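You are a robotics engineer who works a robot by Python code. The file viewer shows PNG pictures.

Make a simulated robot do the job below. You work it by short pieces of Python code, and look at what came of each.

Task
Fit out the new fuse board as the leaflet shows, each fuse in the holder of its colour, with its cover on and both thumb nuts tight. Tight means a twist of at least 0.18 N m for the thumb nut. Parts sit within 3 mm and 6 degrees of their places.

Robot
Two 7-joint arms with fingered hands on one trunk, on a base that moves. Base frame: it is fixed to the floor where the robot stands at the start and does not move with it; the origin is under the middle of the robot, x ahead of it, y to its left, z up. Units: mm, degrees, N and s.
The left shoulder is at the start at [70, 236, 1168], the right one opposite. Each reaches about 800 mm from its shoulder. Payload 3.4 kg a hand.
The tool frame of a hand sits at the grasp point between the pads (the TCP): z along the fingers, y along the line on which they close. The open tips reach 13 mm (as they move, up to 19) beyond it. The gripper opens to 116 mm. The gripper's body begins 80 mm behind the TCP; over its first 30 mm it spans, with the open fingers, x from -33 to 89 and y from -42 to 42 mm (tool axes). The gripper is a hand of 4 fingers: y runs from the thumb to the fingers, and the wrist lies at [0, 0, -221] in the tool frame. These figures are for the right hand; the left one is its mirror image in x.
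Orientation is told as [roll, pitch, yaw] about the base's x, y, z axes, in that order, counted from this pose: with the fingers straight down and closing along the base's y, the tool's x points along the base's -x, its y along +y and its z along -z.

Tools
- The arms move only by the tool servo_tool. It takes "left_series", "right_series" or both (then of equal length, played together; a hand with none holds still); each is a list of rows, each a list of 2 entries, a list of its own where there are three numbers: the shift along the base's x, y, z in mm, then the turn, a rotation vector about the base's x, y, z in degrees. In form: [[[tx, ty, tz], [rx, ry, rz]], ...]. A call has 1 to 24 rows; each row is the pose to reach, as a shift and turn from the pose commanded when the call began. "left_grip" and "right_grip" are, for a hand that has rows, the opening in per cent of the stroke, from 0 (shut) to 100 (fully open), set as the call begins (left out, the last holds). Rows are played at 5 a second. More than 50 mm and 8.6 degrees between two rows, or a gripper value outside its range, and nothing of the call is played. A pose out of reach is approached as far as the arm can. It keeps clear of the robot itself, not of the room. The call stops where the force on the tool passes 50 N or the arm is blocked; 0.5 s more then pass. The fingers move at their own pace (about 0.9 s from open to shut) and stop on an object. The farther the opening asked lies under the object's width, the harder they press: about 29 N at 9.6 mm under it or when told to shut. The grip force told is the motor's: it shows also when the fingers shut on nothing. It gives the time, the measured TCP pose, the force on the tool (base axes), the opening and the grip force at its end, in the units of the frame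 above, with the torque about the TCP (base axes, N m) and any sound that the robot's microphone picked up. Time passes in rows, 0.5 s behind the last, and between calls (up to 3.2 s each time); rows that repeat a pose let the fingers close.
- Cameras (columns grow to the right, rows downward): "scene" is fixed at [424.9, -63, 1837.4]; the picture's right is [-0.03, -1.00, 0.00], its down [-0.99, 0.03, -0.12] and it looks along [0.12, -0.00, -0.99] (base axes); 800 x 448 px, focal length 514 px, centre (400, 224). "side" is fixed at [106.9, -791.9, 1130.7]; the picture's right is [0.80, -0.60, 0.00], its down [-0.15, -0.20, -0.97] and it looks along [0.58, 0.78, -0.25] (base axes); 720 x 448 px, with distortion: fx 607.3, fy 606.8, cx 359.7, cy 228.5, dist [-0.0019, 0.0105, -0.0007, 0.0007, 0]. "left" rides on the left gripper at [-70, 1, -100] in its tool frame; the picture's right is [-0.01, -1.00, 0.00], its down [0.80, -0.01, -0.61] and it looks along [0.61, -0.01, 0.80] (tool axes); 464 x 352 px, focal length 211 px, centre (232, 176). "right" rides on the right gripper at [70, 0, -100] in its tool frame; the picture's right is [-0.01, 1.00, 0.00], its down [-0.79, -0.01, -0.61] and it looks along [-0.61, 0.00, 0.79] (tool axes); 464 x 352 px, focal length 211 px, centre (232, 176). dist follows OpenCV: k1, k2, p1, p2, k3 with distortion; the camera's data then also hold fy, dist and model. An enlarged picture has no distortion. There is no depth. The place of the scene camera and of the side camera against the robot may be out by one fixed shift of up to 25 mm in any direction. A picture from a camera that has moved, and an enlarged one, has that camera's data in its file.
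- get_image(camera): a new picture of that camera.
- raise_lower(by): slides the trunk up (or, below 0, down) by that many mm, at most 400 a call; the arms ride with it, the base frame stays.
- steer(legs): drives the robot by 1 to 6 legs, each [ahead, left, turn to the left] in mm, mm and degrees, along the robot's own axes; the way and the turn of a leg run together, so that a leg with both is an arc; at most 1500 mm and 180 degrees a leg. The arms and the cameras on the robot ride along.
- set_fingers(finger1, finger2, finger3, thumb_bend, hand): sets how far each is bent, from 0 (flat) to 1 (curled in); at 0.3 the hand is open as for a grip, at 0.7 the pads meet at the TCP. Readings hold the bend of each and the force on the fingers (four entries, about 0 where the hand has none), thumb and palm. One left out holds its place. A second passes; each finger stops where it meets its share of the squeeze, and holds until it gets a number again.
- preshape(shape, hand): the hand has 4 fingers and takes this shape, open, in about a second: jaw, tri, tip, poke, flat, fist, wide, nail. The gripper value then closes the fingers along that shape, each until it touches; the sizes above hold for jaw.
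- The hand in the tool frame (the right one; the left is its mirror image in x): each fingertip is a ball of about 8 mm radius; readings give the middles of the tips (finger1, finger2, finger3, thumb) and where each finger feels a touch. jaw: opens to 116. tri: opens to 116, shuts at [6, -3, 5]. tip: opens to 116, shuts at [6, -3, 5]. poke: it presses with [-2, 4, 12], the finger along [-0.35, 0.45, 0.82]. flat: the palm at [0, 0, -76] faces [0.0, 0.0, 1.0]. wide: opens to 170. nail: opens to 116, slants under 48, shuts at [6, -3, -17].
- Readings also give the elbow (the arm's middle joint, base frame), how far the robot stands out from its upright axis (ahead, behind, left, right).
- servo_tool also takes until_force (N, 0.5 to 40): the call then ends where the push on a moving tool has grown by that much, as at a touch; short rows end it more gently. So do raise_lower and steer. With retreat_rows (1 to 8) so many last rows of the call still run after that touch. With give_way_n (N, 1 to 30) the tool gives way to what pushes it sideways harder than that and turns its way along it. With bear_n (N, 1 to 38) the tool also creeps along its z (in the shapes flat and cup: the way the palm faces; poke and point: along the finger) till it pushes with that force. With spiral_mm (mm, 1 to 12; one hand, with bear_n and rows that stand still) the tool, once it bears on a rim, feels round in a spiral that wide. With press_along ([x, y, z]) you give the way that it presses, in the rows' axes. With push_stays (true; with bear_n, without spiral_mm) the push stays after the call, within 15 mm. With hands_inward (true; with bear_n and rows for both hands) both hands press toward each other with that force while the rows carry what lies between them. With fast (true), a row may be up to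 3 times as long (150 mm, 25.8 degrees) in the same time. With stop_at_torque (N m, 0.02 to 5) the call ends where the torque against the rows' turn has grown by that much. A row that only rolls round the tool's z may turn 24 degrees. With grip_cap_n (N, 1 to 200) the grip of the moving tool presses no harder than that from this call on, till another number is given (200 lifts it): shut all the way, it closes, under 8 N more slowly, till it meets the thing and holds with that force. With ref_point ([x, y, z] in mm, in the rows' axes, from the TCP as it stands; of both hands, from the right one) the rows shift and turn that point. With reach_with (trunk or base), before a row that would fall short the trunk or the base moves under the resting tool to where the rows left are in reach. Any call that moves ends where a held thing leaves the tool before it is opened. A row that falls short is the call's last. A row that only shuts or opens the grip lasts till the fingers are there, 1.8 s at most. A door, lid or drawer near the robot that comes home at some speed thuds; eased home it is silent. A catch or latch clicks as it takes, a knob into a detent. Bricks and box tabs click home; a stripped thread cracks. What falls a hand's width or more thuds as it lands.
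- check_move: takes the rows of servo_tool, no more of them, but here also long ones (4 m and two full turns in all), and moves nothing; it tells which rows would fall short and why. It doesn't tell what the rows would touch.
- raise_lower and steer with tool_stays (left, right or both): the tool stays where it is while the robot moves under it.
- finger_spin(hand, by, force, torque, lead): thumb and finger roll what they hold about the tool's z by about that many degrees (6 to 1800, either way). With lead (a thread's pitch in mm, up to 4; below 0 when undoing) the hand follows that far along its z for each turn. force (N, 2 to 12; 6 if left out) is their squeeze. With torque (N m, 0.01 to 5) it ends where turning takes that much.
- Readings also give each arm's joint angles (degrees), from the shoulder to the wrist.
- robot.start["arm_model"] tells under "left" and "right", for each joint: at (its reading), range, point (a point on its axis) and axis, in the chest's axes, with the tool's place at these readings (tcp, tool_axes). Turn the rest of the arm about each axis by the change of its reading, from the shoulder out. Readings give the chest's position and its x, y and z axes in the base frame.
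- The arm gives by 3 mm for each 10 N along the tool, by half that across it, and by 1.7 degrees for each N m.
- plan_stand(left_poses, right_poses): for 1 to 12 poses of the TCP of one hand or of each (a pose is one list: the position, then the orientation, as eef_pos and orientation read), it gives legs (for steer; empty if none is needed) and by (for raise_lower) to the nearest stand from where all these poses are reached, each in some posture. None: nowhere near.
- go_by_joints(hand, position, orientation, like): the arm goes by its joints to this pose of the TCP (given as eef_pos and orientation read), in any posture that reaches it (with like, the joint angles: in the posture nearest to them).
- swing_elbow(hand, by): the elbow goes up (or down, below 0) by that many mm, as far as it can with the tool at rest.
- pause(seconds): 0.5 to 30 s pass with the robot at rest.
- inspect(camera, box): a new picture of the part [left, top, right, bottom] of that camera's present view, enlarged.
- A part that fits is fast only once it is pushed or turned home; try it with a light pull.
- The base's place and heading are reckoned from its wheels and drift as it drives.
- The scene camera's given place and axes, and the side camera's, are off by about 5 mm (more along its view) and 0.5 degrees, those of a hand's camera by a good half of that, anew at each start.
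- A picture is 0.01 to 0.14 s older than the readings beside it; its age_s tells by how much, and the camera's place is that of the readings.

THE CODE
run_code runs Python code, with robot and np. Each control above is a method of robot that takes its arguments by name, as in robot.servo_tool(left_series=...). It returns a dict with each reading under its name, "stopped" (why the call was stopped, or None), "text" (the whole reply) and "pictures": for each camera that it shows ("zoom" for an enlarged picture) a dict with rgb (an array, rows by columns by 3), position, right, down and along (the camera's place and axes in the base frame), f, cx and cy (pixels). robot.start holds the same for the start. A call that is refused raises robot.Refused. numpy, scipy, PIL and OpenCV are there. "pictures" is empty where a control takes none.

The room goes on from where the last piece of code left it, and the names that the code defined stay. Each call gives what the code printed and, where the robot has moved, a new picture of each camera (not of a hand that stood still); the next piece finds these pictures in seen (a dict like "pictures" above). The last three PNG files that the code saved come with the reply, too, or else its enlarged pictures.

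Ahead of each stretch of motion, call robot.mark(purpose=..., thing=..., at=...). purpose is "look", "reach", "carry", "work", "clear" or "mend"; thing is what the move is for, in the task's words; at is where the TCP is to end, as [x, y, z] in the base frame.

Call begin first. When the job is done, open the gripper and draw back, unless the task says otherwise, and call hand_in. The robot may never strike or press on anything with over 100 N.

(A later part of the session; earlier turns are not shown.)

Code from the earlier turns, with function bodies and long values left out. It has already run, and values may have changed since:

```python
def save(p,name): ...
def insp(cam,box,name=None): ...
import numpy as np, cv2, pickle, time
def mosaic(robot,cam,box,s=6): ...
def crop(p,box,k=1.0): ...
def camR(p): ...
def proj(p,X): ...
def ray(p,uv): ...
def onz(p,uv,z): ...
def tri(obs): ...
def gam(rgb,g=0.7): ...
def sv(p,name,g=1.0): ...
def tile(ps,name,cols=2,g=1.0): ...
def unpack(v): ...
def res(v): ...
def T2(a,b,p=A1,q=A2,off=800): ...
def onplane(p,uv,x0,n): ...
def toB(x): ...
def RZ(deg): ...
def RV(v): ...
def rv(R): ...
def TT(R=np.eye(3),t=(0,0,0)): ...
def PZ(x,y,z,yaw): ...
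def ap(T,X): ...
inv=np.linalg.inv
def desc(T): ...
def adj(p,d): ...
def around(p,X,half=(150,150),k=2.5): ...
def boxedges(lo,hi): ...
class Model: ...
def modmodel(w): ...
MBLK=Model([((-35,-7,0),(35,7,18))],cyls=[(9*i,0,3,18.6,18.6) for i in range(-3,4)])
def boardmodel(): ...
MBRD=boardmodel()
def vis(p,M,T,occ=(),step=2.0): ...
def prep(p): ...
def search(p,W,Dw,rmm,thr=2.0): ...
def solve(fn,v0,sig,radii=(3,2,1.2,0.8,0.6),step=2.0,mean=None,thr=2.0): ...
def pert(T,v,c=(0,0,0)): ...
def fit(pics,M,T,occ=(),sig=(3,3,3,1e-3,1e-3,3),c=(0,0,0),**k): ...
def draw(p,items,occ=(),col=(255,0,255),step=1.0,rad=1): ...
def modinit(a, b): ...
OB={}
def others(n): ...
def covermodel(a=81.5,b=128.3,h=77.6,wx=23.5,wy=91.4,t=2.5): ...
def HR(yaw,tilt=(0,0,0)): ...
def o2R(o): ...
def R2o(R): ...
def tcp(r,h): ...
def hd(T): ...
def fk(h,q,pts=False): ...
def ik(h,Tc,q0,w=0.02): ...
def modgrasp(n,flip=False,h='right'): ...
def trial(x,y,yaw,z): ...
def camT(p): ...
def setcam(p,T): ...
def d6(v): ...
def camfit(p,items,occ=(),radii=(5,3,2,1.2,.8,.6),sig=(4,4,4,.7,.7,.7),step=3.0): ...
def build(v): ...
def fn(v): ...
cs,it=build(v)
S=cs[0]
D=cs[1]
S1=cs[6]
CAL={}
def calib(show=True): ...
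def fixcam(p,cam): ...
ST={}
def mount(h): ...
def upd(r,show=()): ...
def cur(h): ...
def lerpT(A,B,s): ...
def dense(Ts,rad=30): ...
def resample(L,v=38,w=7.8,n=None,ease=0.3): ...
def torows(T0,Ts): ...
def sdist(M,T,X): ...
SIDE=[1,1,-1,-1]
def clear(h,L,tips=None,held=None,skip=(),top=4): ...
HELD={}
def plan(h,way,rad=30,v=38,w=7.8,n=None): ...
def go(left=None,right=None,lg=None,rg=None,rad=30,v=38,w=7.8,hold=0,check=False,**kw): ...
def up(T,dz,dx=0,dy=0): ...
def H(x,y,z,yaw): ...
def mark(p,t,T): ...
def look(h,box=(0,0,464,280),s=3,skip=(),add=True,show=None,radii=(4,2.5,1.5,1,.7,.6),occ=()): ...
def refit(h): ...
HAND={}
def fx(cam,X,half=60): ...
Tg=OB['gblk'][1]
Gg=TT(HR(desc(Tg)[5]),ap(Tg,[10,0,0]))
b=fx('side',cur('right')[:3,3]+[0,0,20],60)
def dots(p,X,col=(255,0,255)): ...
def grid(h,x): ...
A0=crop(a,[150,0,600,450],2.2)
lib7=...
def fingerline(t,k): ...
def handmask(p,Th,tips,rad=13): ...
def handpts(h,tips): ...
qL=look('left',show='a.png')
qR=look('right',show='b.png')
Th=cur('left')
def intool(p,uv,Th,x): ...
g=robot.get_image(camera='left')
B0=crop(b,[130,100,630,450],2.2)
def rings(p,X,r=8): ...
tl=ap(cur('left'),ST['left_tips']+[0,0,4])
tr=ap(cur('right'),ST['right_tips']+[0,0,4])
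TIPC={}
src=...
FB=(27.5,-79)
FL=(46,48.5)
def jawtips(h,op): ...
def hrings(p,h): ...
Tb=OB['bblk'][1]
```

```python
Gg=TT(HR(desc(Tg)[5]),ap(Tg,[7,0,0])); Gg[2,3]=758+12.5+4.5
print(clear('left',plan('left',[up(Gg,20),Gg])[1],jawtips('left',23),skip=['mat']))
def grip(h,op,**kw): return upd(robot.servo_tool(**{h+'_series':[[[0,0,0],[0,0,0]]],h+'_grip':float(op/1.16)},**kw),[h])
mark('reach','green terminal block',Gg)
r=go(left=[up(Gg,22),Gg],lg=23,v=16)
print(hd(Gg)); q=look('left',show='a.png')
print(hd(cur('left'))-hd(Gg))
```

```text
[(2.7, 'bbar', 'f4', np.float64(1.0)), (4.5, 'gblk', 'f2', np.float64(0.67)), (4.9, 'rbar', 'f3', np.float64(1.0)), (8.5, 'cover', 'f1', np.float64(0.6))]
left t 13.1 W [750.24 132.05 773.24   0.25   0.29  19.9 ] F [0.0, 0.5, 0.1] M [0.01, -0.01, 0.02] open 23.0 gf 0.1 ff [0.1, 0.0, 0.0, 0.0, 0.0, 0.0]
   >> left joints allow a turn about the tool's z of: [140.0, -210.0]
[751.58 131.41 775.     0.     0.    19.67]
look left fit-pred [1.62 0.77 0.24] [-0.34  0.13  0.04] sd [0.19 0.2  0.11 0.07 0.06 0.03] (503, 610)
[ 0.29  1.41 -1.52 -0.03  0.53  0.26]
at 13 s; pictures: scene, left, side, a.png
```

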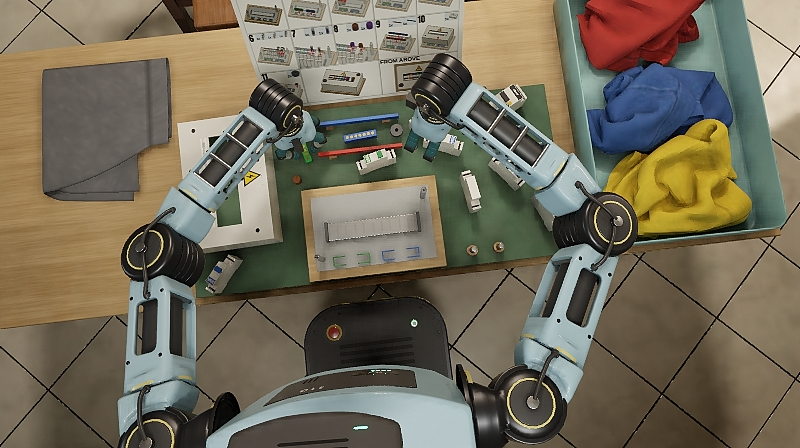

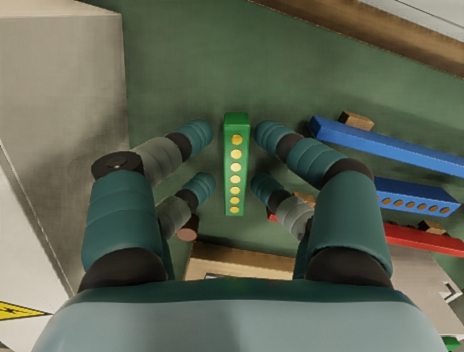

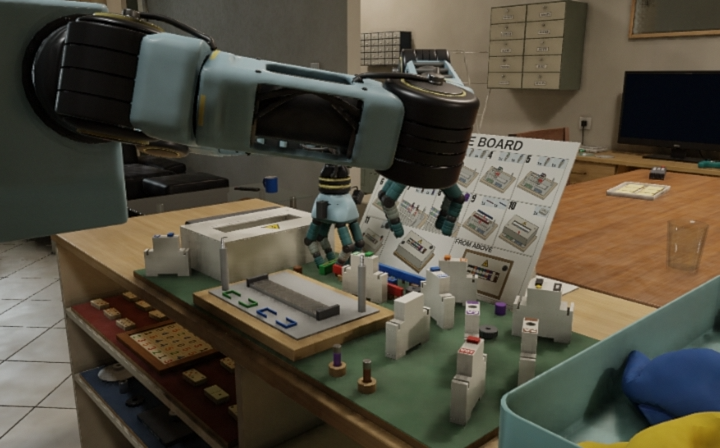

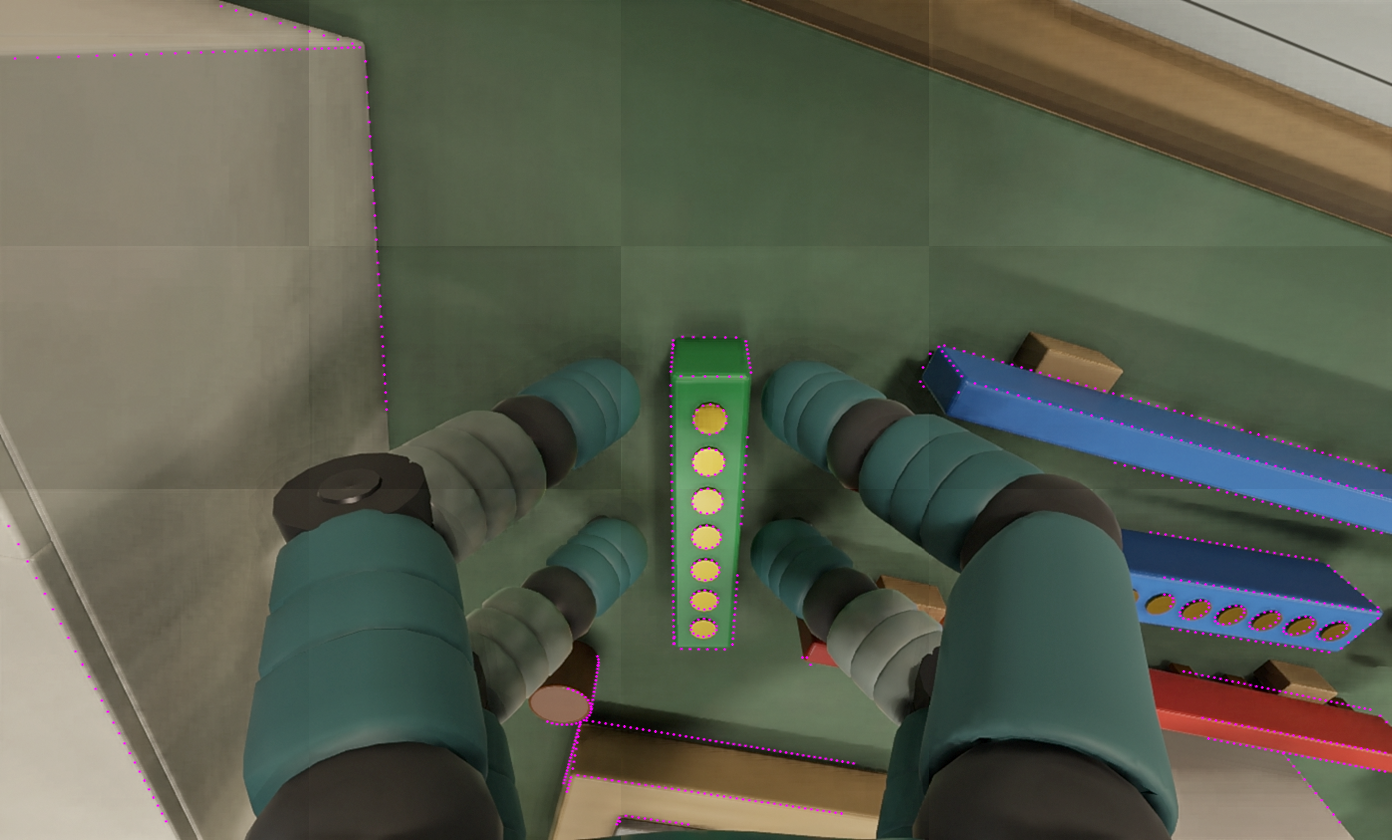

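```python
CMD={}; TRK=[]
def nudge(h,T,rows=2,**kw):
    T0=cur(h); Ts=[lerpT(T0,T,(i+1)/rows) for i in range(rows)]
    return upd(robot.servo_tool(**{h+'_series':torows(T0,Ts)},**kw),[h])
r=nudge('left',Gg,1)
r=grip('left',0)
print(r['text'])
q=look('left',skip=['gblk'])
T,sd,info=fit([q],MBLK,OB['gblk'][1],others('gblk'),sig=(2,2,.3,1,1,2),c=(0,0,9),step=1.5); print(desc(T),sd,info)
print(desc(inv(cur('left'))@T), hd(cur('left'))-hd(Gg))
```

```text
left t 13.8 W [749.94 131.01 776.54   0.03  -0.2   19.35] F [0.8, 0.1, -0.4] M [0.02, 0.02, -0.03] open 23.1 gf 0.0 ff [0.0, 0.0, 0.0, 0.1, 0.0, 0.0]
   >> left joints allow a turn about the tool's z of: [140.0, -210.0]
left t 15.1 W [749.87 130.79 776.59   0.02  -0.16  19.33] F [0.1, 0.4, -0.2] M [0.01, 0.0, -0.01] open 10.9 gf 28.4 ff [26.2, 25.5, 25.2, 0.1, 26.4, 0.0]
   >> left joints allow a turn about the tool's z of: [140.0, -210.0]
clock: 15.1
left_eef_pos: [752.8, 131.1, 779.5]
left_orientation: [0.0, -0.2, 19.4]
left_force: [0.1, 0.4, -0.2]
left_mean force: [0.17, 0.09, 0.47]
left_torque: [0.01, 0.0, -0.01]
left_opening: 10.9
left_gripper_force: 28.4
left_shape: jaw
left_bend: [0.68, 0.68, 0.68, 0.66]
left_finger forces: [26.2, 25.5, 25.2, 0.1, 26.4, 0.0]
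left_fingertips: [[-18.9, 12.2, 3.5], [18.9, 11.2, 4.8], [18.9, -12.2, 4.3], [-18.9, -11.1, 2.8]]
left_touch: [[-18.5, 6.5, 4.2], [18.5, 7.8, 4.3], [18.6, -7.1, 3.7], [-18.9, -7.4, 3.0]]
left_joint angles: [69.8, 12.6, -77.0, 58.5, -111.3, 86.5, -31.3]
left_elbow: [496.4, 304.6, 1033.7]
right_eef_pos: [728.1, -131.4, 904.3]
right_orientation: [0.1, -0.1, 60.5]
right_force: [-0.2, -0.7, 0.0]
right_mean force: [0.16, 0.03, 0.08]
right_torque: [-0.01, -0.01, 0.01]
right_opening: 55.4
right_gripper_force: 0.0
right_shape: tip
right_bend: [0.51, 0.51, 0.51, 0.5]
right_finger forces: [0.1, 0.0, 0.0, 0.0, 0.0, 0.0]
right_fingertips: [[19.3, 34.7, 5.7], [-19.1, 35.5, 5.1], [-19.4, -35.2, 4.8], [18.2, -35.6, 4.2]]
right_joint angles: [76.1, 38.6, -69.5, 89.6, -101.3, 101.2, 82.3]
right_elbow: [518.0, -353.8, 1074.4]
left joints allow a turn about the tool's z of: [140.0, -210.0]
trunk travel left (down, up): [-625.0, 315.0]
robot x, y, heading: [193.8, 7.6, 5.0]
stands out: [662.0, 263.0, 341.0, 460.0]
chest position: [197.1, 7.2, 1119.9]
chest axes: [[0.9963, 0.0854, -0.0036], [-0.0854, 0.9963, 0.0005], [0.0036, -0.0002, 1.0]]
stops so far: 1
look left fit-pred [ 0.71  0.47 -0.71] [-0.25 -0.05  0.12] sd [0.36 0.27 0.14 0.09 0.1  0.04] (391, 479)
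[743.87 129.1  757.73  -0.58   0.75  19.66] [0.24 0.15 0.28 0.74 0.47 0.21] [(143, 159, 0.06)]
[  7.09   0.27  18.13 179.65  -0.87 179.79] [-0.99 -0.15  0.88 -0.23 -0.13 -0.21]
at 15 s; pictures: scene, left, side, 197_zoom.png, 198_zoom.png, 199_zoom.png
```

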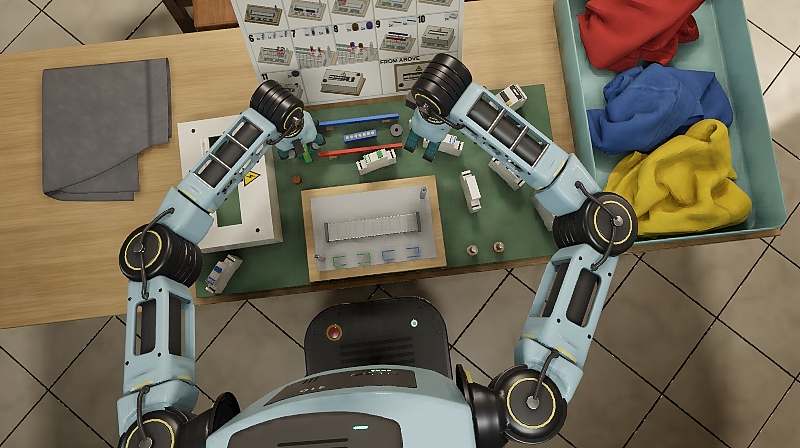

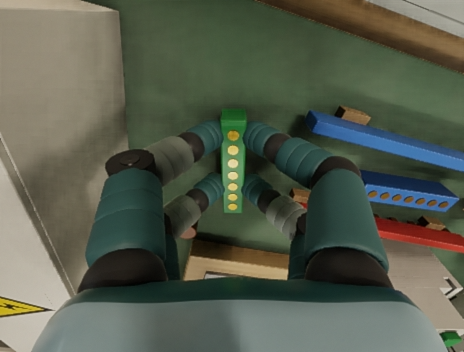

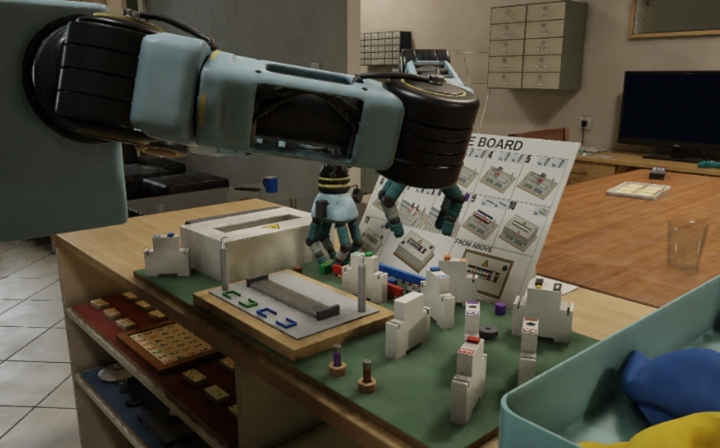

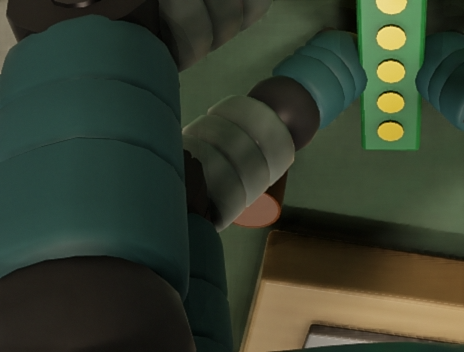

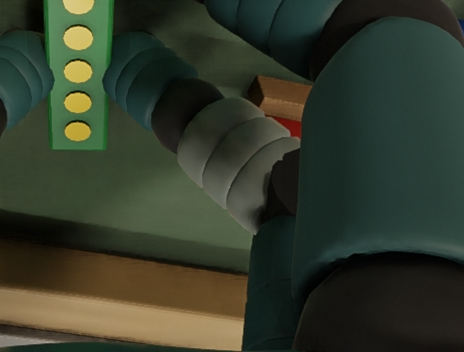

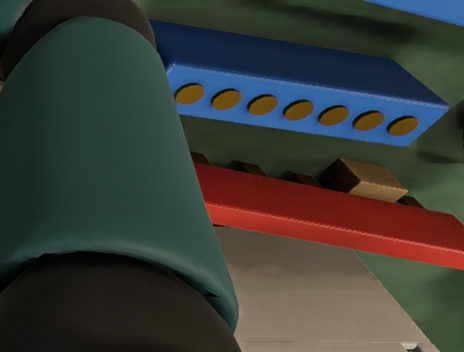

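```python
def take(n,h,T=None):
    if T is not None: OB[n][1]=T
    HELD[n]=inv(cur(h))@OB[n][1]; HAND[n]=h
def onB(x,y,z,yaw=0): return OB['board'][1]@PZ(x,y,z,yaw)
def handfor(n,Tobj): return Tobj@inv(HELD[n])
T=PZ(*T[:2,3],758,desc(T)[5]); take('gblk','left',T)
Pg=handfor('gblk',onB(-60,50,10,90)); print(hd(Pg))
T0=cur('left'); way=[up(T0,55),up(Pg,35),Pg]
print(clear('left',plan('left',way)[1],held='gblk',skip=['mat'])); print(go(left=way,check=True))
mark('carry','green terminal block',handfor('gblk',onB(-60,50,0,90)))
r=go(left=way)
def inhand(n,pics,sig=(1.5,1.5,1.5,2,2,2),c=(0,0,9),radii=(2.5,1.5,1,.7,.6),show=True,step=1.5):
    h=HAND[n]; T0=cur(h)@HELD[n]
    T,sd,info=fit(pics,OB[n][0],T0,[v for k,v in OB.items() if k!=n and k not in HELD],sig=sig,c=c,step=step,radii=radii)
    if show: print('inhand',n,'moved',ap(T,c)-ap(T0,c),rv(T[:3,:3]@T0[:3,:3].T),'sd',sd,info,'\n  on board',desc(inv(OB['board'][1])@T))
    HELD[n]=inv(cur(h))@T; OB[n][1]=T; return T
def fxm(cam,X,half=60,hs=('left','right')):
    p=fx(cam,X,half); p['mask']=None
    for h in hs:
        Th=cur(h); m=np.zeros(p['rgb'].shape[:2],'uint8') if p['mask'] is None else p['mask'].astype('uint8')
        for k,t in enumerate(ST[h+'_tips']):
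            P,R=fingerline(t,k)
            for Xw,r_ in zip(ap(Th,P),R):
                z=(Xw-p['position'])@p['along']; u,v=proj(p,Xw)[0]; cv2.circle(m,(int(u),int(v)),int((r_+1.5)*p['f']/z),1,-1)
        C=ap(Th,[[x,y,z] for x in(-36,36) for y in(-46,46) for z in(-160,-76)]); cv2.fillConvexPoly(m,cv2.convexHull(proj(p,C).astype('int32')),1)
        p['mask']=m>0
    return p
q=look('left',box=(60,30,400,280),s=4); dz=fxm('side',ap(OB['board'][1],[-60,50,15]))
T=inhand('gblk',[q,dz])
its=[tuple(OB['gblk']),tuple(OB['board'])]
tile([draw(crop(q,[300,100,1060,800],1),its,step=2),draw(crop(dz,[100,50,620,450],1.7),its,step=2)],'a.png',g=.8)
```

```text
[503.65  38.22 809.22  -0.23  -0.13  94.81]
[(-0.7, 'board', 'f1', np.float64(0.59)), (4.3, 'rbar', 'f3', np.float64(0.0)), (8.5, 'bbar', 'f4', np.float64(0.0)), (12.2, 'cover', 'f1', np.float64(0.24))]
every row is in reach
left fingertips at the last pose, as now bent (base frame): [[493.0, 57.0, 810.0], [497.0, 19.0, 810.0], [520.0, 21.0, 810.0], [516.0, 59.0, 811.0]]
left t 18.5 W [505.5   39.37 809.53   0.04  -0.46  95.1 ] F [0.5, -0.2, -2.2] M [0.04, -0.02, 0.01] open 12.0 gf 29.3 ff [26.9, 26.5, 26.5, 0.0, 26.9, 0.0]
   >> left joints allow a turn about the tool's z of: [270.0, -90.0]
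look left fit-pred [-0.04 -0.56 -0.18] [ 0.22  0.02 -0.03] sd [0.17 0.26 0.14 0.08 0.06 0.06] (450, 552)
inhand gblk moved [0.   1.12 1.16] [ 0.43 -2.29 -0.07] sd [0.12 0.14 0.13 0.32 0.81 0.18] [(133, 142, 0.05), (61, 80, 0.12)] 
  on board [-57.74  51.74  11.24  -2.05  -0.77  90.21]
Traceback (most recent call last):
  File "code33", line 32, in <module>
    tile([draw(crop(q,[300,100,1060,800],1),its,step=2),draw(crop(dz,[100,50,620,450],1.7),its,step=2)],'a.png',g=.8)
                                                        ~~~~^^^^^^^^^^^^^^^^^^^^^^^^^^^^^^^^^^^^^^^^^^
IndexError: index 679 is out of bounds for axis 0 with size 450
at 18 s; pictures: scene, left, side, 211_zoom.png, 212_zoom.png, 213_zoom.png
```

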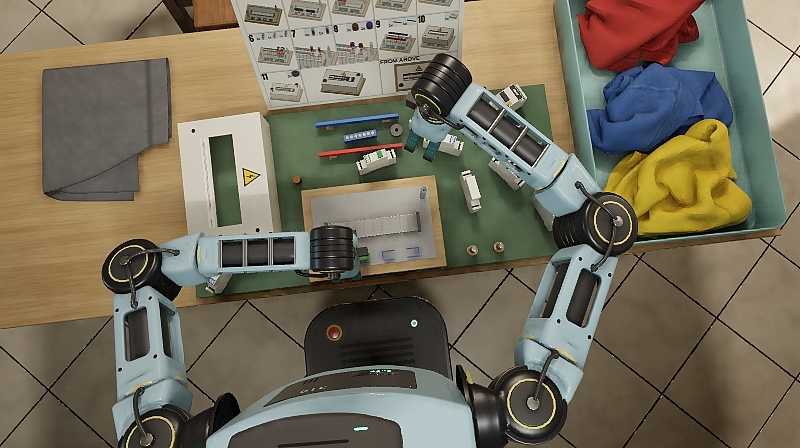

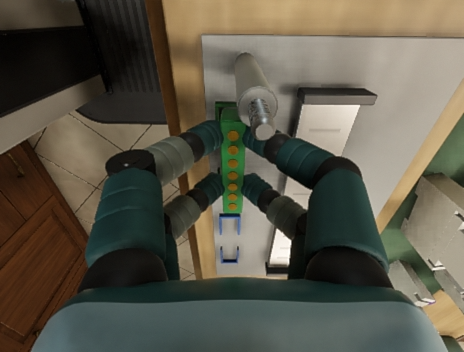

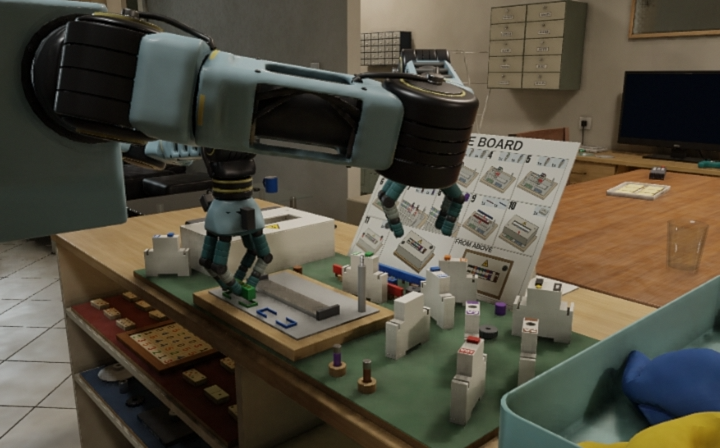

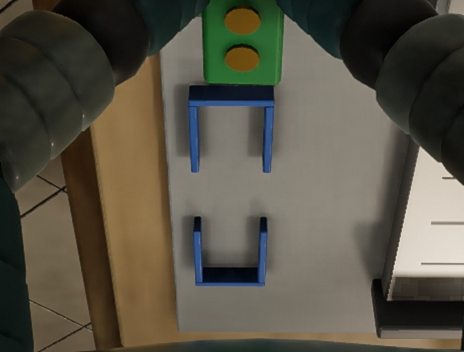

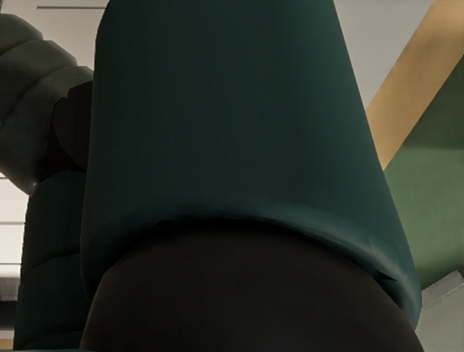

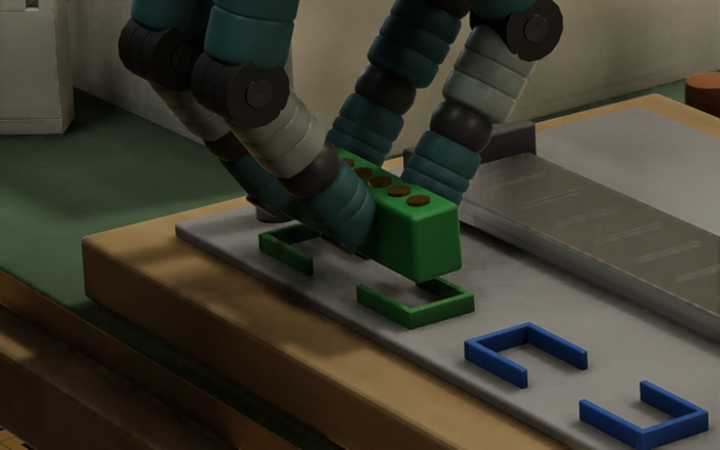

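```python
_crop=crop
def crop(p,box,k=1.0):
    q=_crop(p,box,k)
    if p.get('mask') is not None:
        x0,y0,x1,y1=box; M=np.array([[k,0,-k*x0],[0,k,-k*y0]],float)
        q['mask']=cv2.warpAffine(p['mask'].astype('uint8'),M,q['rgb'].shape[1::-1],flags=cv2.INTER_NEAREST)>0
    return q
def safe(h,way,m=3,rad=30,**k):
    c=clear(h,plan(h,way,rad)[1],**k); print('clear',[(a,b,c_,float(d)) for a,b,c_,d in c]); assert c[0][0]>m, 'too near'
d2=fxm('side',ap(OB['board'][1],[0,-60,0]),100)
Tb_,sd,info=fit([dz,d2],MBRD,OB['board'][1],others('board'),sig=(2,2,.01,.001,.001,1),radii=(1.5,1,.6)); print(desc(inv(OB['board'][1])@Tb_),sd,info)
tile([draw(crop(q,[550,300,1300,1000],1),its,step=2),draw(crop(dz,[100,50,620,450],1.7),its,step=2)],'a.png',g=.8)
```

```text
[ 0.24  0.19  0.    0.   -0.    0.02] [0.04 0.08 0.01 0.   0.   0.03] [(784, 973, 0.21), (1188, 1920, 0.27)]
at 18 s; pictures: a.png
```

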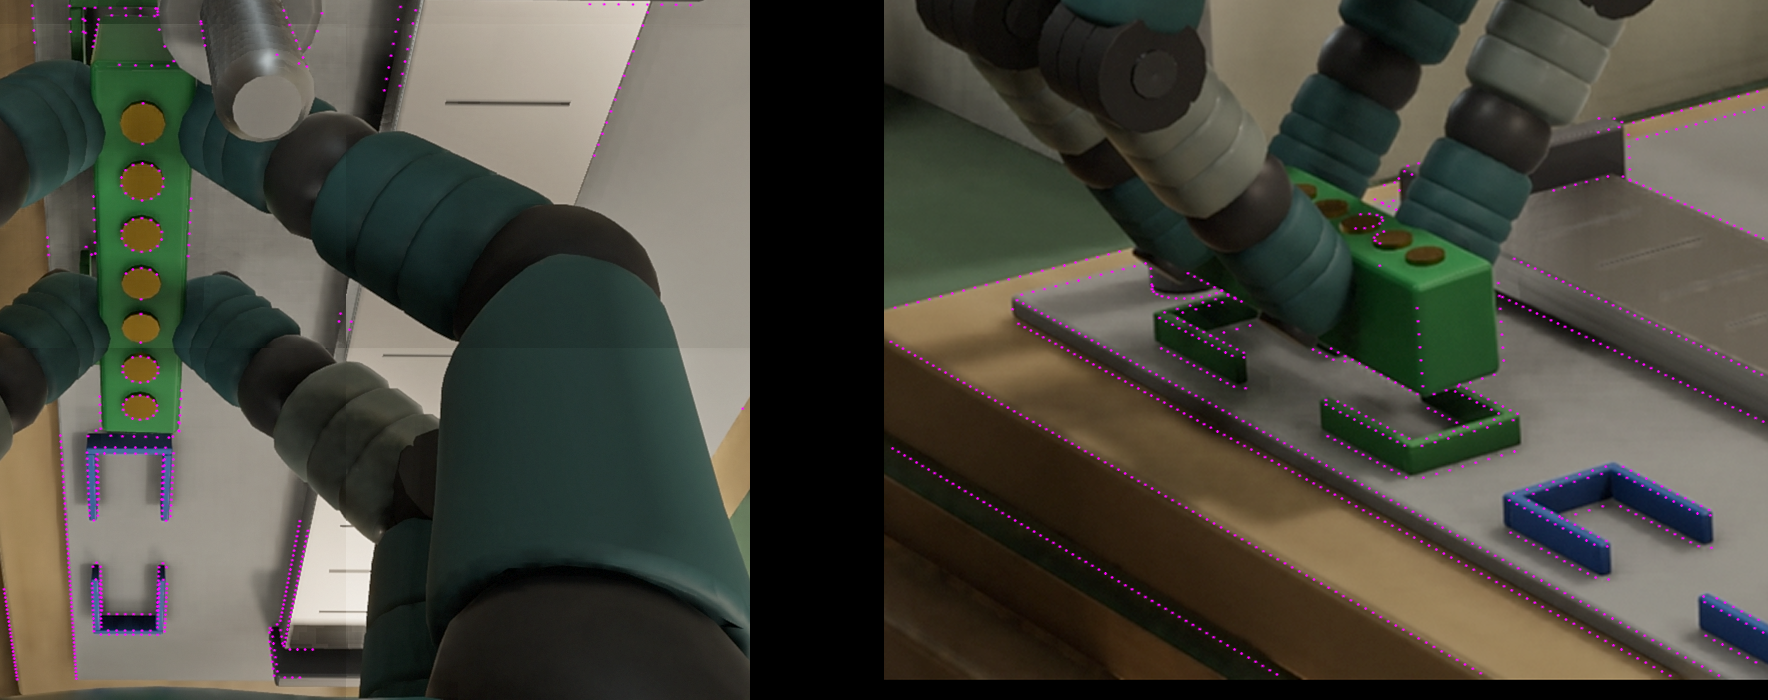

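```python
def brk(yc):
    E=[];B=[]
    for sg in (1,-1):
        o=[(-9.7,12),(-9.7,37.6),(9.7,37.6),(9.7,12),(7.7,12),(7.7,35.6),(-7.7,35.6),(-7.7,12)]
        for i in range(8):
            a,b=o[i],o[(i+1)%8]
            for z in (0,5): E.append(((a[0],sg*a[1],z),(b[0],sg*b[1],z)))
            E.append(((a[0],sg*a[1],0),(a[0],sg*a[1],5)))
        for xa,xb,ya,yb in ((-9.7,-7.7,12,37.6),(7.7,9.7,12,37.6),(-9.7,9.7,35.6,37.6)):
            y0,y1=sorted((sg*ya,sg*yb)); B.append(((xa,y0,0),(xb,y1,5)))
    return Model(B,E)
marks=Model(edges=[((-10,y,7.5),(10,y,7.5)) for y in range(-72,73,18)])
subs={'gbrk':(brk(0),(-60,50,0)),'bbrk':(brk(0),(-60,-50,0)),'rail':(Model([((-17.5,-90.3,0),(17.5,90.3,7.5))]),(0,0,0)),'stopL':(Model([((-20,-3,0),(20,3,15.5))]),(0,93.3,0)),'stopR':(Model([((-20,-3,0),(20,3,15.5))]),(0,-93.3,0)),
 'plate':(Model([((-76,-122,-4),(76,122,0))]),(0,0,0)),'wood':(Model([((-95,-140,-18.5),(95,140,0))]),(0,0,-4)),'post1':(Model(cyls=[(0,0,6,0,72.5)]),(-52,108,0)),'post2':(Model(cyls=[(0,0,6,0,72.5)]),(52,-108,0)),'thr1':(Model(cyls=[(0,0,2.9,0,15.5)]),(-52,108,72.5)),'thr2':(Model(cyls=[(0,0,2.9,0,15.5)]),(52,-108,72.5))}
views=[S,S1,D]+cs[2:6]+[qR]
TBd=OB['board'][1]; occ0=[tuple(v) for k,v in OB.items() if k not in('board','gblk')]
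for n,(M,c) in subs.items():
    oc=occ0+[(M_,TBd@TT(t=c_)) for k,(M_,c_) in subs.items() if k!=n]
    ext=np.abs(M.samples(np.array([300.,0,0]),2)[0]).max(0)
    f=lambda v:[(p,M,TBd@TT(np.diag(1+v[3:]/ext),np.array(c)+v[:3]),oc) for p in views]
    v,sd,info=solve(f,np.zeros(6),[1]*6,radii=(1.2,.8,.6,.5),step=1.0)
    print(n,'centre',np.array(c)+v[:3],'ext',ext+v[3:],sum(i[0] for i in info),sum(i[1] for i in info))
sv(np.zeros((8,8,3),'uint8'),'z.png')
```

```text
gbrk centre [-60.1   50.21   0.76] ext [ 9.62 37.8   4.47] 2136 2422
bbrk centre [-60.13 -50.04   0.72] ext [ 9.61 37.65  4.42] 2171 2394
rail centre [0.06 0.   0.53] ext [17.38 90.3   6.61] 2858 3270
stopL centre [ 0.09 93.87  0.74] ext [19.65  2.94 14.2 ] 612 794
stopR centre [  0.06 -93.72   0.77] ext [19.77  2.68 14.52] 929 1144
plate centre [ 0.08 -0.14 -0.19] ext [ 75.89 121.88   3.51] 5050 5811
wood centre [ 0.08  0.01 -4.17] ext [ 94.92 140.13  18.66] 5909 7000
post1 centre [-52.28 108.34   0.58] ext [ 5.81  5.98 71.11] 1172 1740
post2 centre [  52.1  -108.22    0.53] ext [ 5.89  5.83 71.26] 1374 1930
thr1 centre [-52.02 108.15  72.08] ext [ 2.71  2.4  15.08] 216 365
thr2 centre [  51.97 -108.03   72.02] ext [ 2.96  2.51 15.02] 284 438
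at 18 s; pictures: z.png
```

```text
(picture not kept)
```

```python
def boardmodel():
    B=[((-95,-140,-23),(95,140,-4)),((-76,-122,-3.8),(76,122,0)),((-17.4,-91,0),(17.4,91,7.2)),((-19.8,91,0),(19.8,96.7,15.1)),((-19.8,-96.7,0),(19.8,-91,15.1))]
    E=[e for a,b in B for e in boxedges(a,b)]
    for yc in (50.1,-50.1):
        m=brk(0); o=np.array([-60.1,yc,0.2]); E+=[(np.array(a)+o,np.array(b)+o) for a,b in m.edges]; B+=[(a+o,b+o) for a,b in m.boxes]
    E+=[((-10,y,7.3),(10,y,7.3)) for y in range(-72,73,18)]
    return Model(B,E,cyls=[(-52.1,108.1,5.9,0,71.9),(52.1,-108.1,5.9,0,71.9),(-52,108,2.9,72,86.5),(52,-108,2.9,72,86.5)])
MBRD=boardmodel(); OB['board'][0]=MBRD
def blank_png(): sv(np.zeros((8,8,3),'uint8'),'z.png')
def step_to(n,Tobj,rows=2,tilt=1.0,**kw):
    h=HAND[n]; Tn=cur(h)@HELD[n]; v=rv(Tobj[:3,:3]@Tn[:3,:3].T); v[:2]*=tilt
    Tg_=TT(RV(v)@Tn[:3,:3],Tobj[:3,3]); T1=Tg_@inv(HELD[n]); ST['aim']=T1
    return nudge(h,T1,rows,**kw)
def missed(h): print('  miss',cur(h)[:3,3]-ST['aim'][:3,3],rv(cur(h)[:3,:3]@ST['aim'][:3,:3].T))
r=step_to('gblk',onB(-60.1,50.1,6.5,90),2,tilt=0.6)
q=look('left',box=(60,30,400,280),s=4); missed('left'); dz=fxm('side',ap(OB['board'][1],[-60,50,15]))
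T=inhand('gblk',[q,dz])
def both(q,dz,n,cq=(0,0,9),hq=330,name='a.png'):
    its=[tuple(OB[n])]+[tuple(v) for k,v in OB.items() if k!=n and k not in HELD]; X=ap(OB[n][1],cq)
    tile([draw(around(q,X,(hq,hq),360/hq),its,step=2),draw(around(dz,X,(260,200),1.8),its,step=2)],name,g=.8)
both(q,dz,'gblk')
```

```text
left t 19.2 W [501.24  38.13 805.59   1.18  -0.1   94.56] F [0.1, -0.1, -0.9] M [0.04, 0.02, 0.02] open 12.0 gf 28.7 ff [26.9, 26.5, 26.5, 0.0, 26.9, 0.0]
   >> left joints allow a turn about the tool's z of: [270.0, -90.0]
look left fit-pred [ 2.22 -1.24 -0.74] [ 0.06 -0.01  0.04] sd [0.16 0.25 0.15 0.08 0.06 0.06] (425, 525)
  miss [-0.16 -0.24  0.28] [-0.05 -0.11 -0.26]
inhand gblk moved [0.02 0.05 0.06] [ 0.06 -0.19  0.05] sd [0.13 0.14 0.13 0.3  0.83 0.19] [(139, 143, 0.05), (57, 78, 0.1)] 
  on board [-60.22  49.91   6.85  -1.12  -0.29  89.8 ]
at 19 s; pictures: scene, left, side, a.png
```

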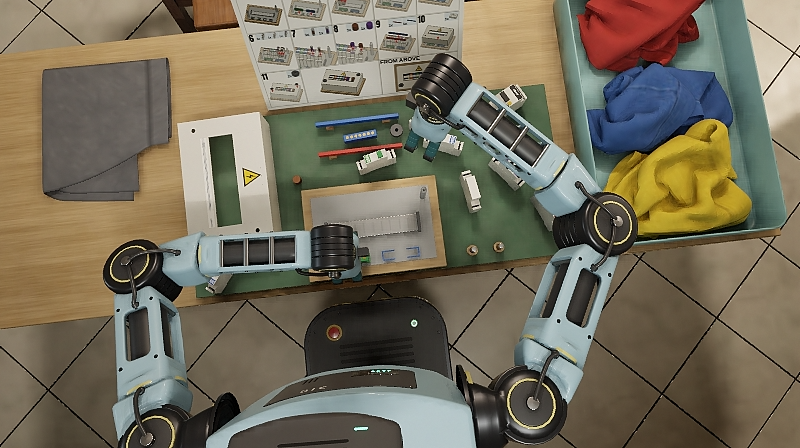

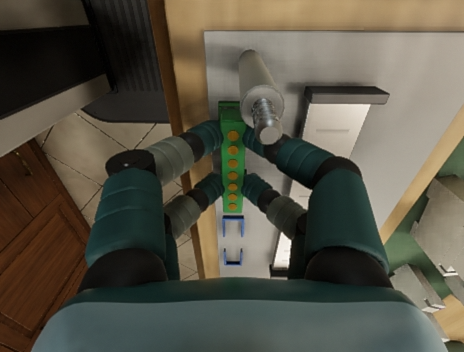

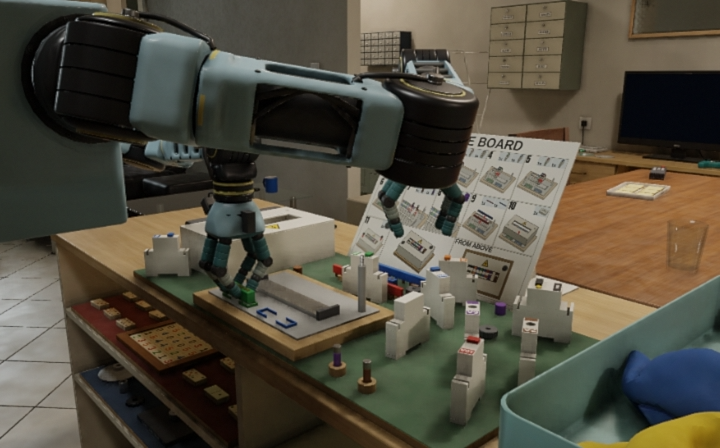

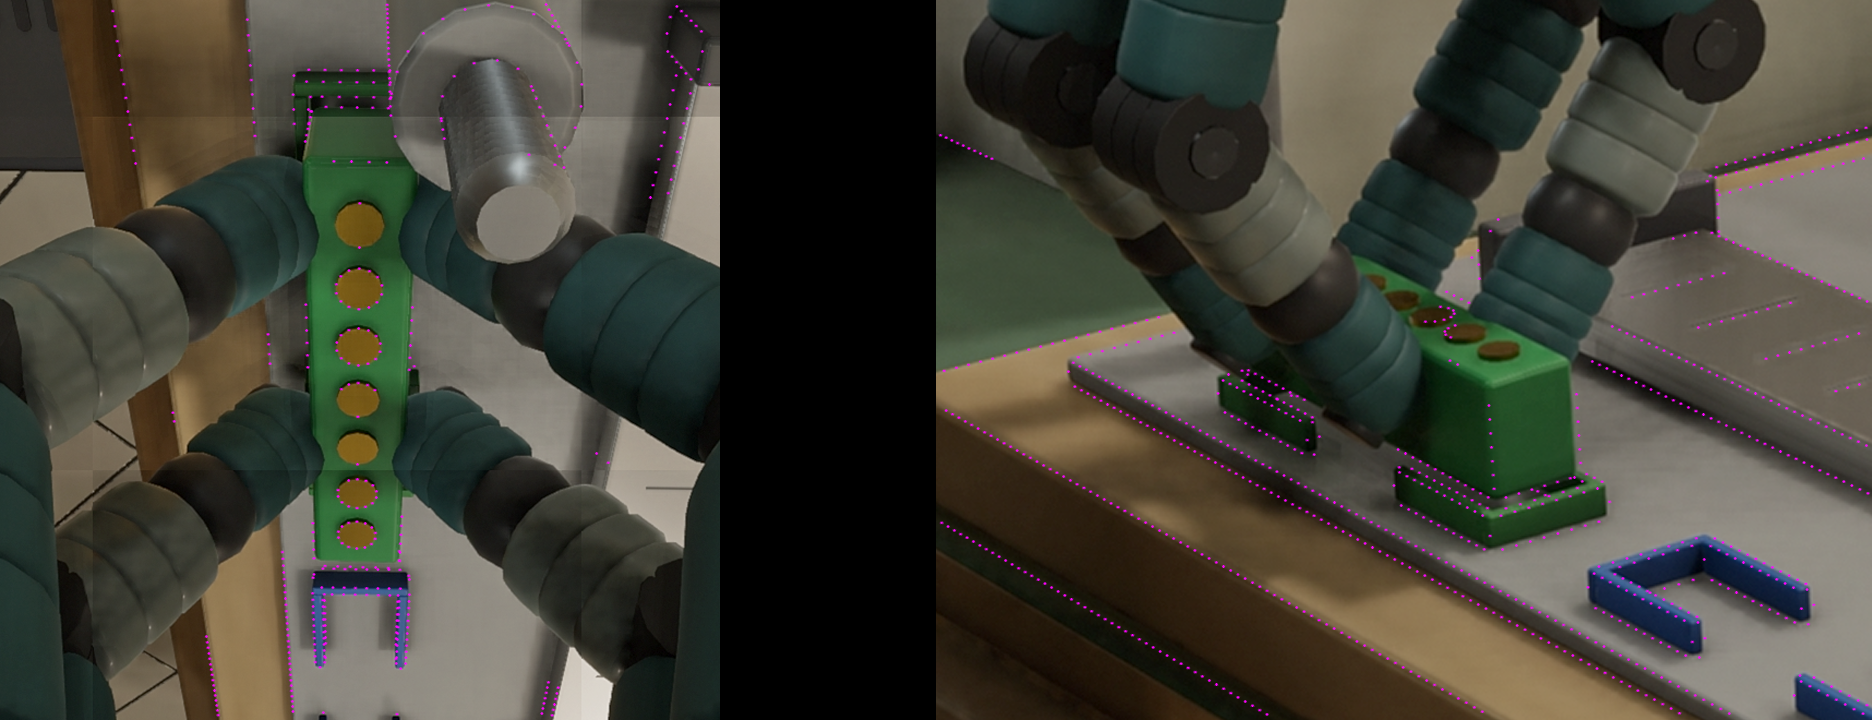

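```python
def run(aims,**a):
    r=robot.servo_tool(**a); keep={h:ST.get(h+'_fit') for h in('left','right') if h not in aims}
    upd(r)
    for h,T in keep.items(): ST[h+'_fit']=T
    if not r['stopped'] and 'bear_n' not in a and 'give_way_n' not in a:
        for h,T in aims.items():
            rd=CAL['W']@tcp(r,h)
            if np.linalg.norm(rd[:3,3]-T[:3,3])<4: ST[h+'_fit']=T
            else: print('!! reading differs from aim',rd[:3,3]-T[:3,3])
    rep(r,list(aims)); return r
def rep(r,hs):
    for h in hs:
        print(h,'t',r['clock'],'W',hd(cur(h)),'rd',(CAL['W']@tcp(r,h))[:3,3],'F',r.get(h+'_mean force',r[h+'_force']),'M',r[h+'_torque'],'open',r[h+'_opening'],'ff',r[h+'_finger forces'],'q',np.round(r[h+'_joint angles']).tolist())
    known=('clock','left_','right_','trunk travel','robot x','stands out','chest ','stops so far','left joints allow','right joints allow')
    ex=[l for l in r['text'].split('\n') if l and not l.startswith(known)]
    if ex: print('   >>',' | '.join(ex))
def still(r,hs=()):
    keep={h:ST.get(h+'_fit') for h in('left','right')}; upd(r)
    for h,T in keep.items(): ST[h+'_fit']=T
    rep(r,hs); return r
def go(left=None,right=None,lg=None,rg=None,rad=30,v=38,w=7.8,hold=0,check=False,**kw):
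    W_={h:x for h,x in(('left',left),('right',right)) if x is not None}
    n=min(24-hold,max(plan(h,x,rad,v,w)[3] for h,x in W_.items())); a={}
    for h,x in W_.items():
        T0,L,Ts,_=plan(h,x,rad,v,w,n); a[h+'_series']=torows(T0,Ts+[Ts[-1]]*hold)
    if check: return robot.check_move(**a)['text'].split('\n')[0]
    if lg is not None: a['left_grip']=float(lg/1.16)
    if rg is not None: a['right_grip']=float(rg/1.16)
    ST['aim']=list(W_.values())[-1][-1]
    return run({h:x[-1] for h,x in W_.items()},**a,**kw)
def nudge(h,T,rows=2,hold=0,g=None,**kw):
    T0=cur(h); Ts=[lerpT(T0,T,(i+1)/rows) for i in range(rows)]+[T]*hold; ST['aim']=T
    if g is not None: kw[h+'_grip']=float(g/1.16)
    return run({h:T},**{h+'_series':torows(T0,Ts)},**kw)
def grip(h,op,**kw): return run({h:cur(h)},**{h+'_series':[[[0,0,0],[0,0,0]]],h+'_grip':float(op/1.16)},**kw)
refit('right')
mark('work','green terminal block',up(cur('left'),-7))
r=nudge('left',up(cur('left'),-13,0.1,0.15),7,until_force=14)
q=look('left',box=(60,30,400,280),s=4,add=False); dz=fxm('side',ap(OB['board'][1],[-60,50,15]))
T=inhand('gblk',[q,dz]); both(q,dz,'gblk')
```

```text
left t 21.3 W [502.35  37.07 799.5    1.23  -0.01  94.71] rd [504.34  38.55 799.01] F [2.3, 3.8, 1.2] M [-0.01, 0.02, 0.07] open 12.2 ff [27.0, 27.6, 30.4, 0.0, 27.3, 0.0] q [63.0, 21.0, -85.0, 118.0, -114.0, 96.0, 94.0]
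   >> heard: snap | stopped in row 7 (left hand): the force on the tool changed by as much as was asked; the commanded pose now lies on the row's line, as far along as the tool got
look left fit-pred [ 1.04 -0.51 -1.15] [-0.04  0.1   0.03] sd [0.21 0.26 0.16 0.08 0.08 0.08] (420, 506)
inhand gblk moved [ 0.37 -0.12 -0.03] [-0.49  0.66  0.05] sd [0.16 0.24 0.25 0.49 1.   0.22] [(124, 135, 0.04), (18, 36, 0.26)] 
  on board [-60.1   49.33   0.34  -0.25   0.32  89.99]
at 21 s; pictures: scene, left, side, a.png
```

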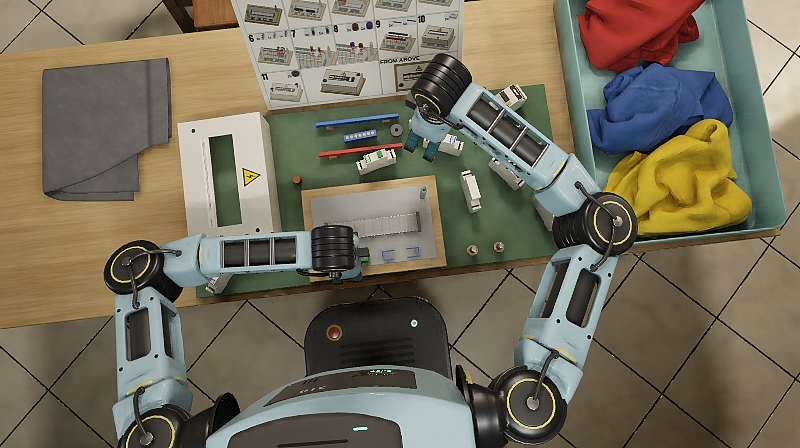

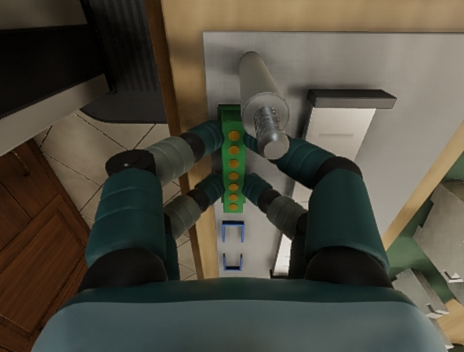

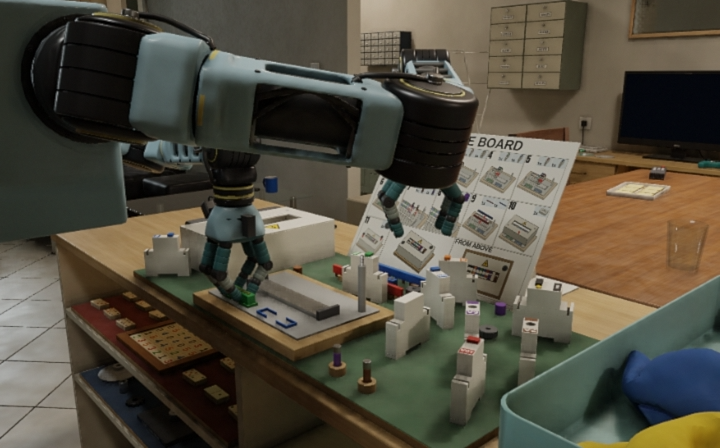

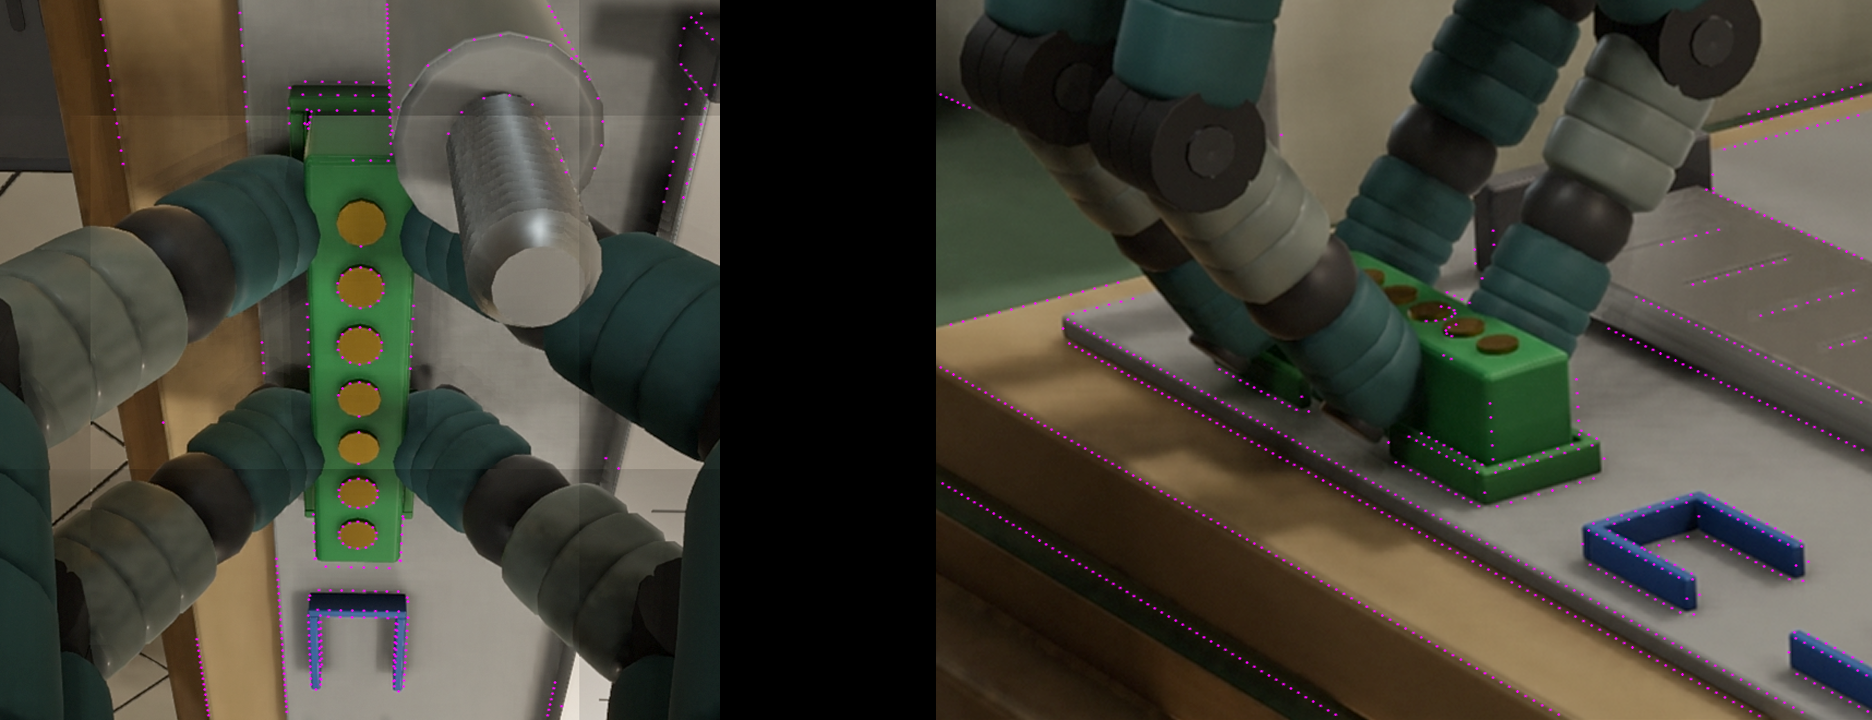

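```python
r=nudge('left',up(cur('left'),2.5),2,until_force=4)
blank_png()
```

```text
left t 22.5 W [501.86  36.47 799.68   1.31   0.05  94.74] rd [503.84  38.05 799.12] F [-1.6, -0.1, -2.5] M [-0.09, -0.01, 0.08] open 12.2 ff [28.2, 27.8, 29.1, 0.0, 25.3, 0.0] q [63.0, 21.0, -85.0, 118.0, -114.0, 96.0, 94.0]
   >> stopped in row 2 (left hand): the force on the tool changed by as much as was asked; the commanded pose now lies on the row's line, as far along as the tool got
at 22 s; pictures: scene, side, z.png
```

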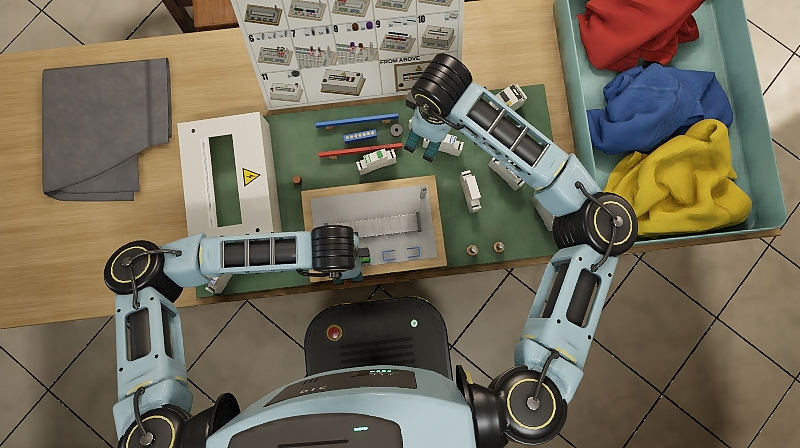

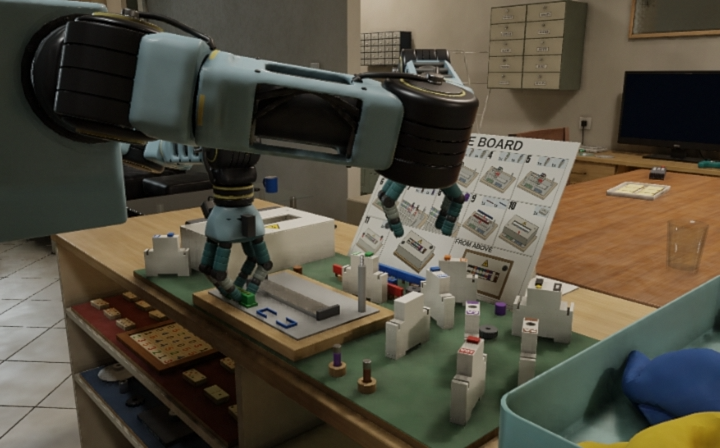

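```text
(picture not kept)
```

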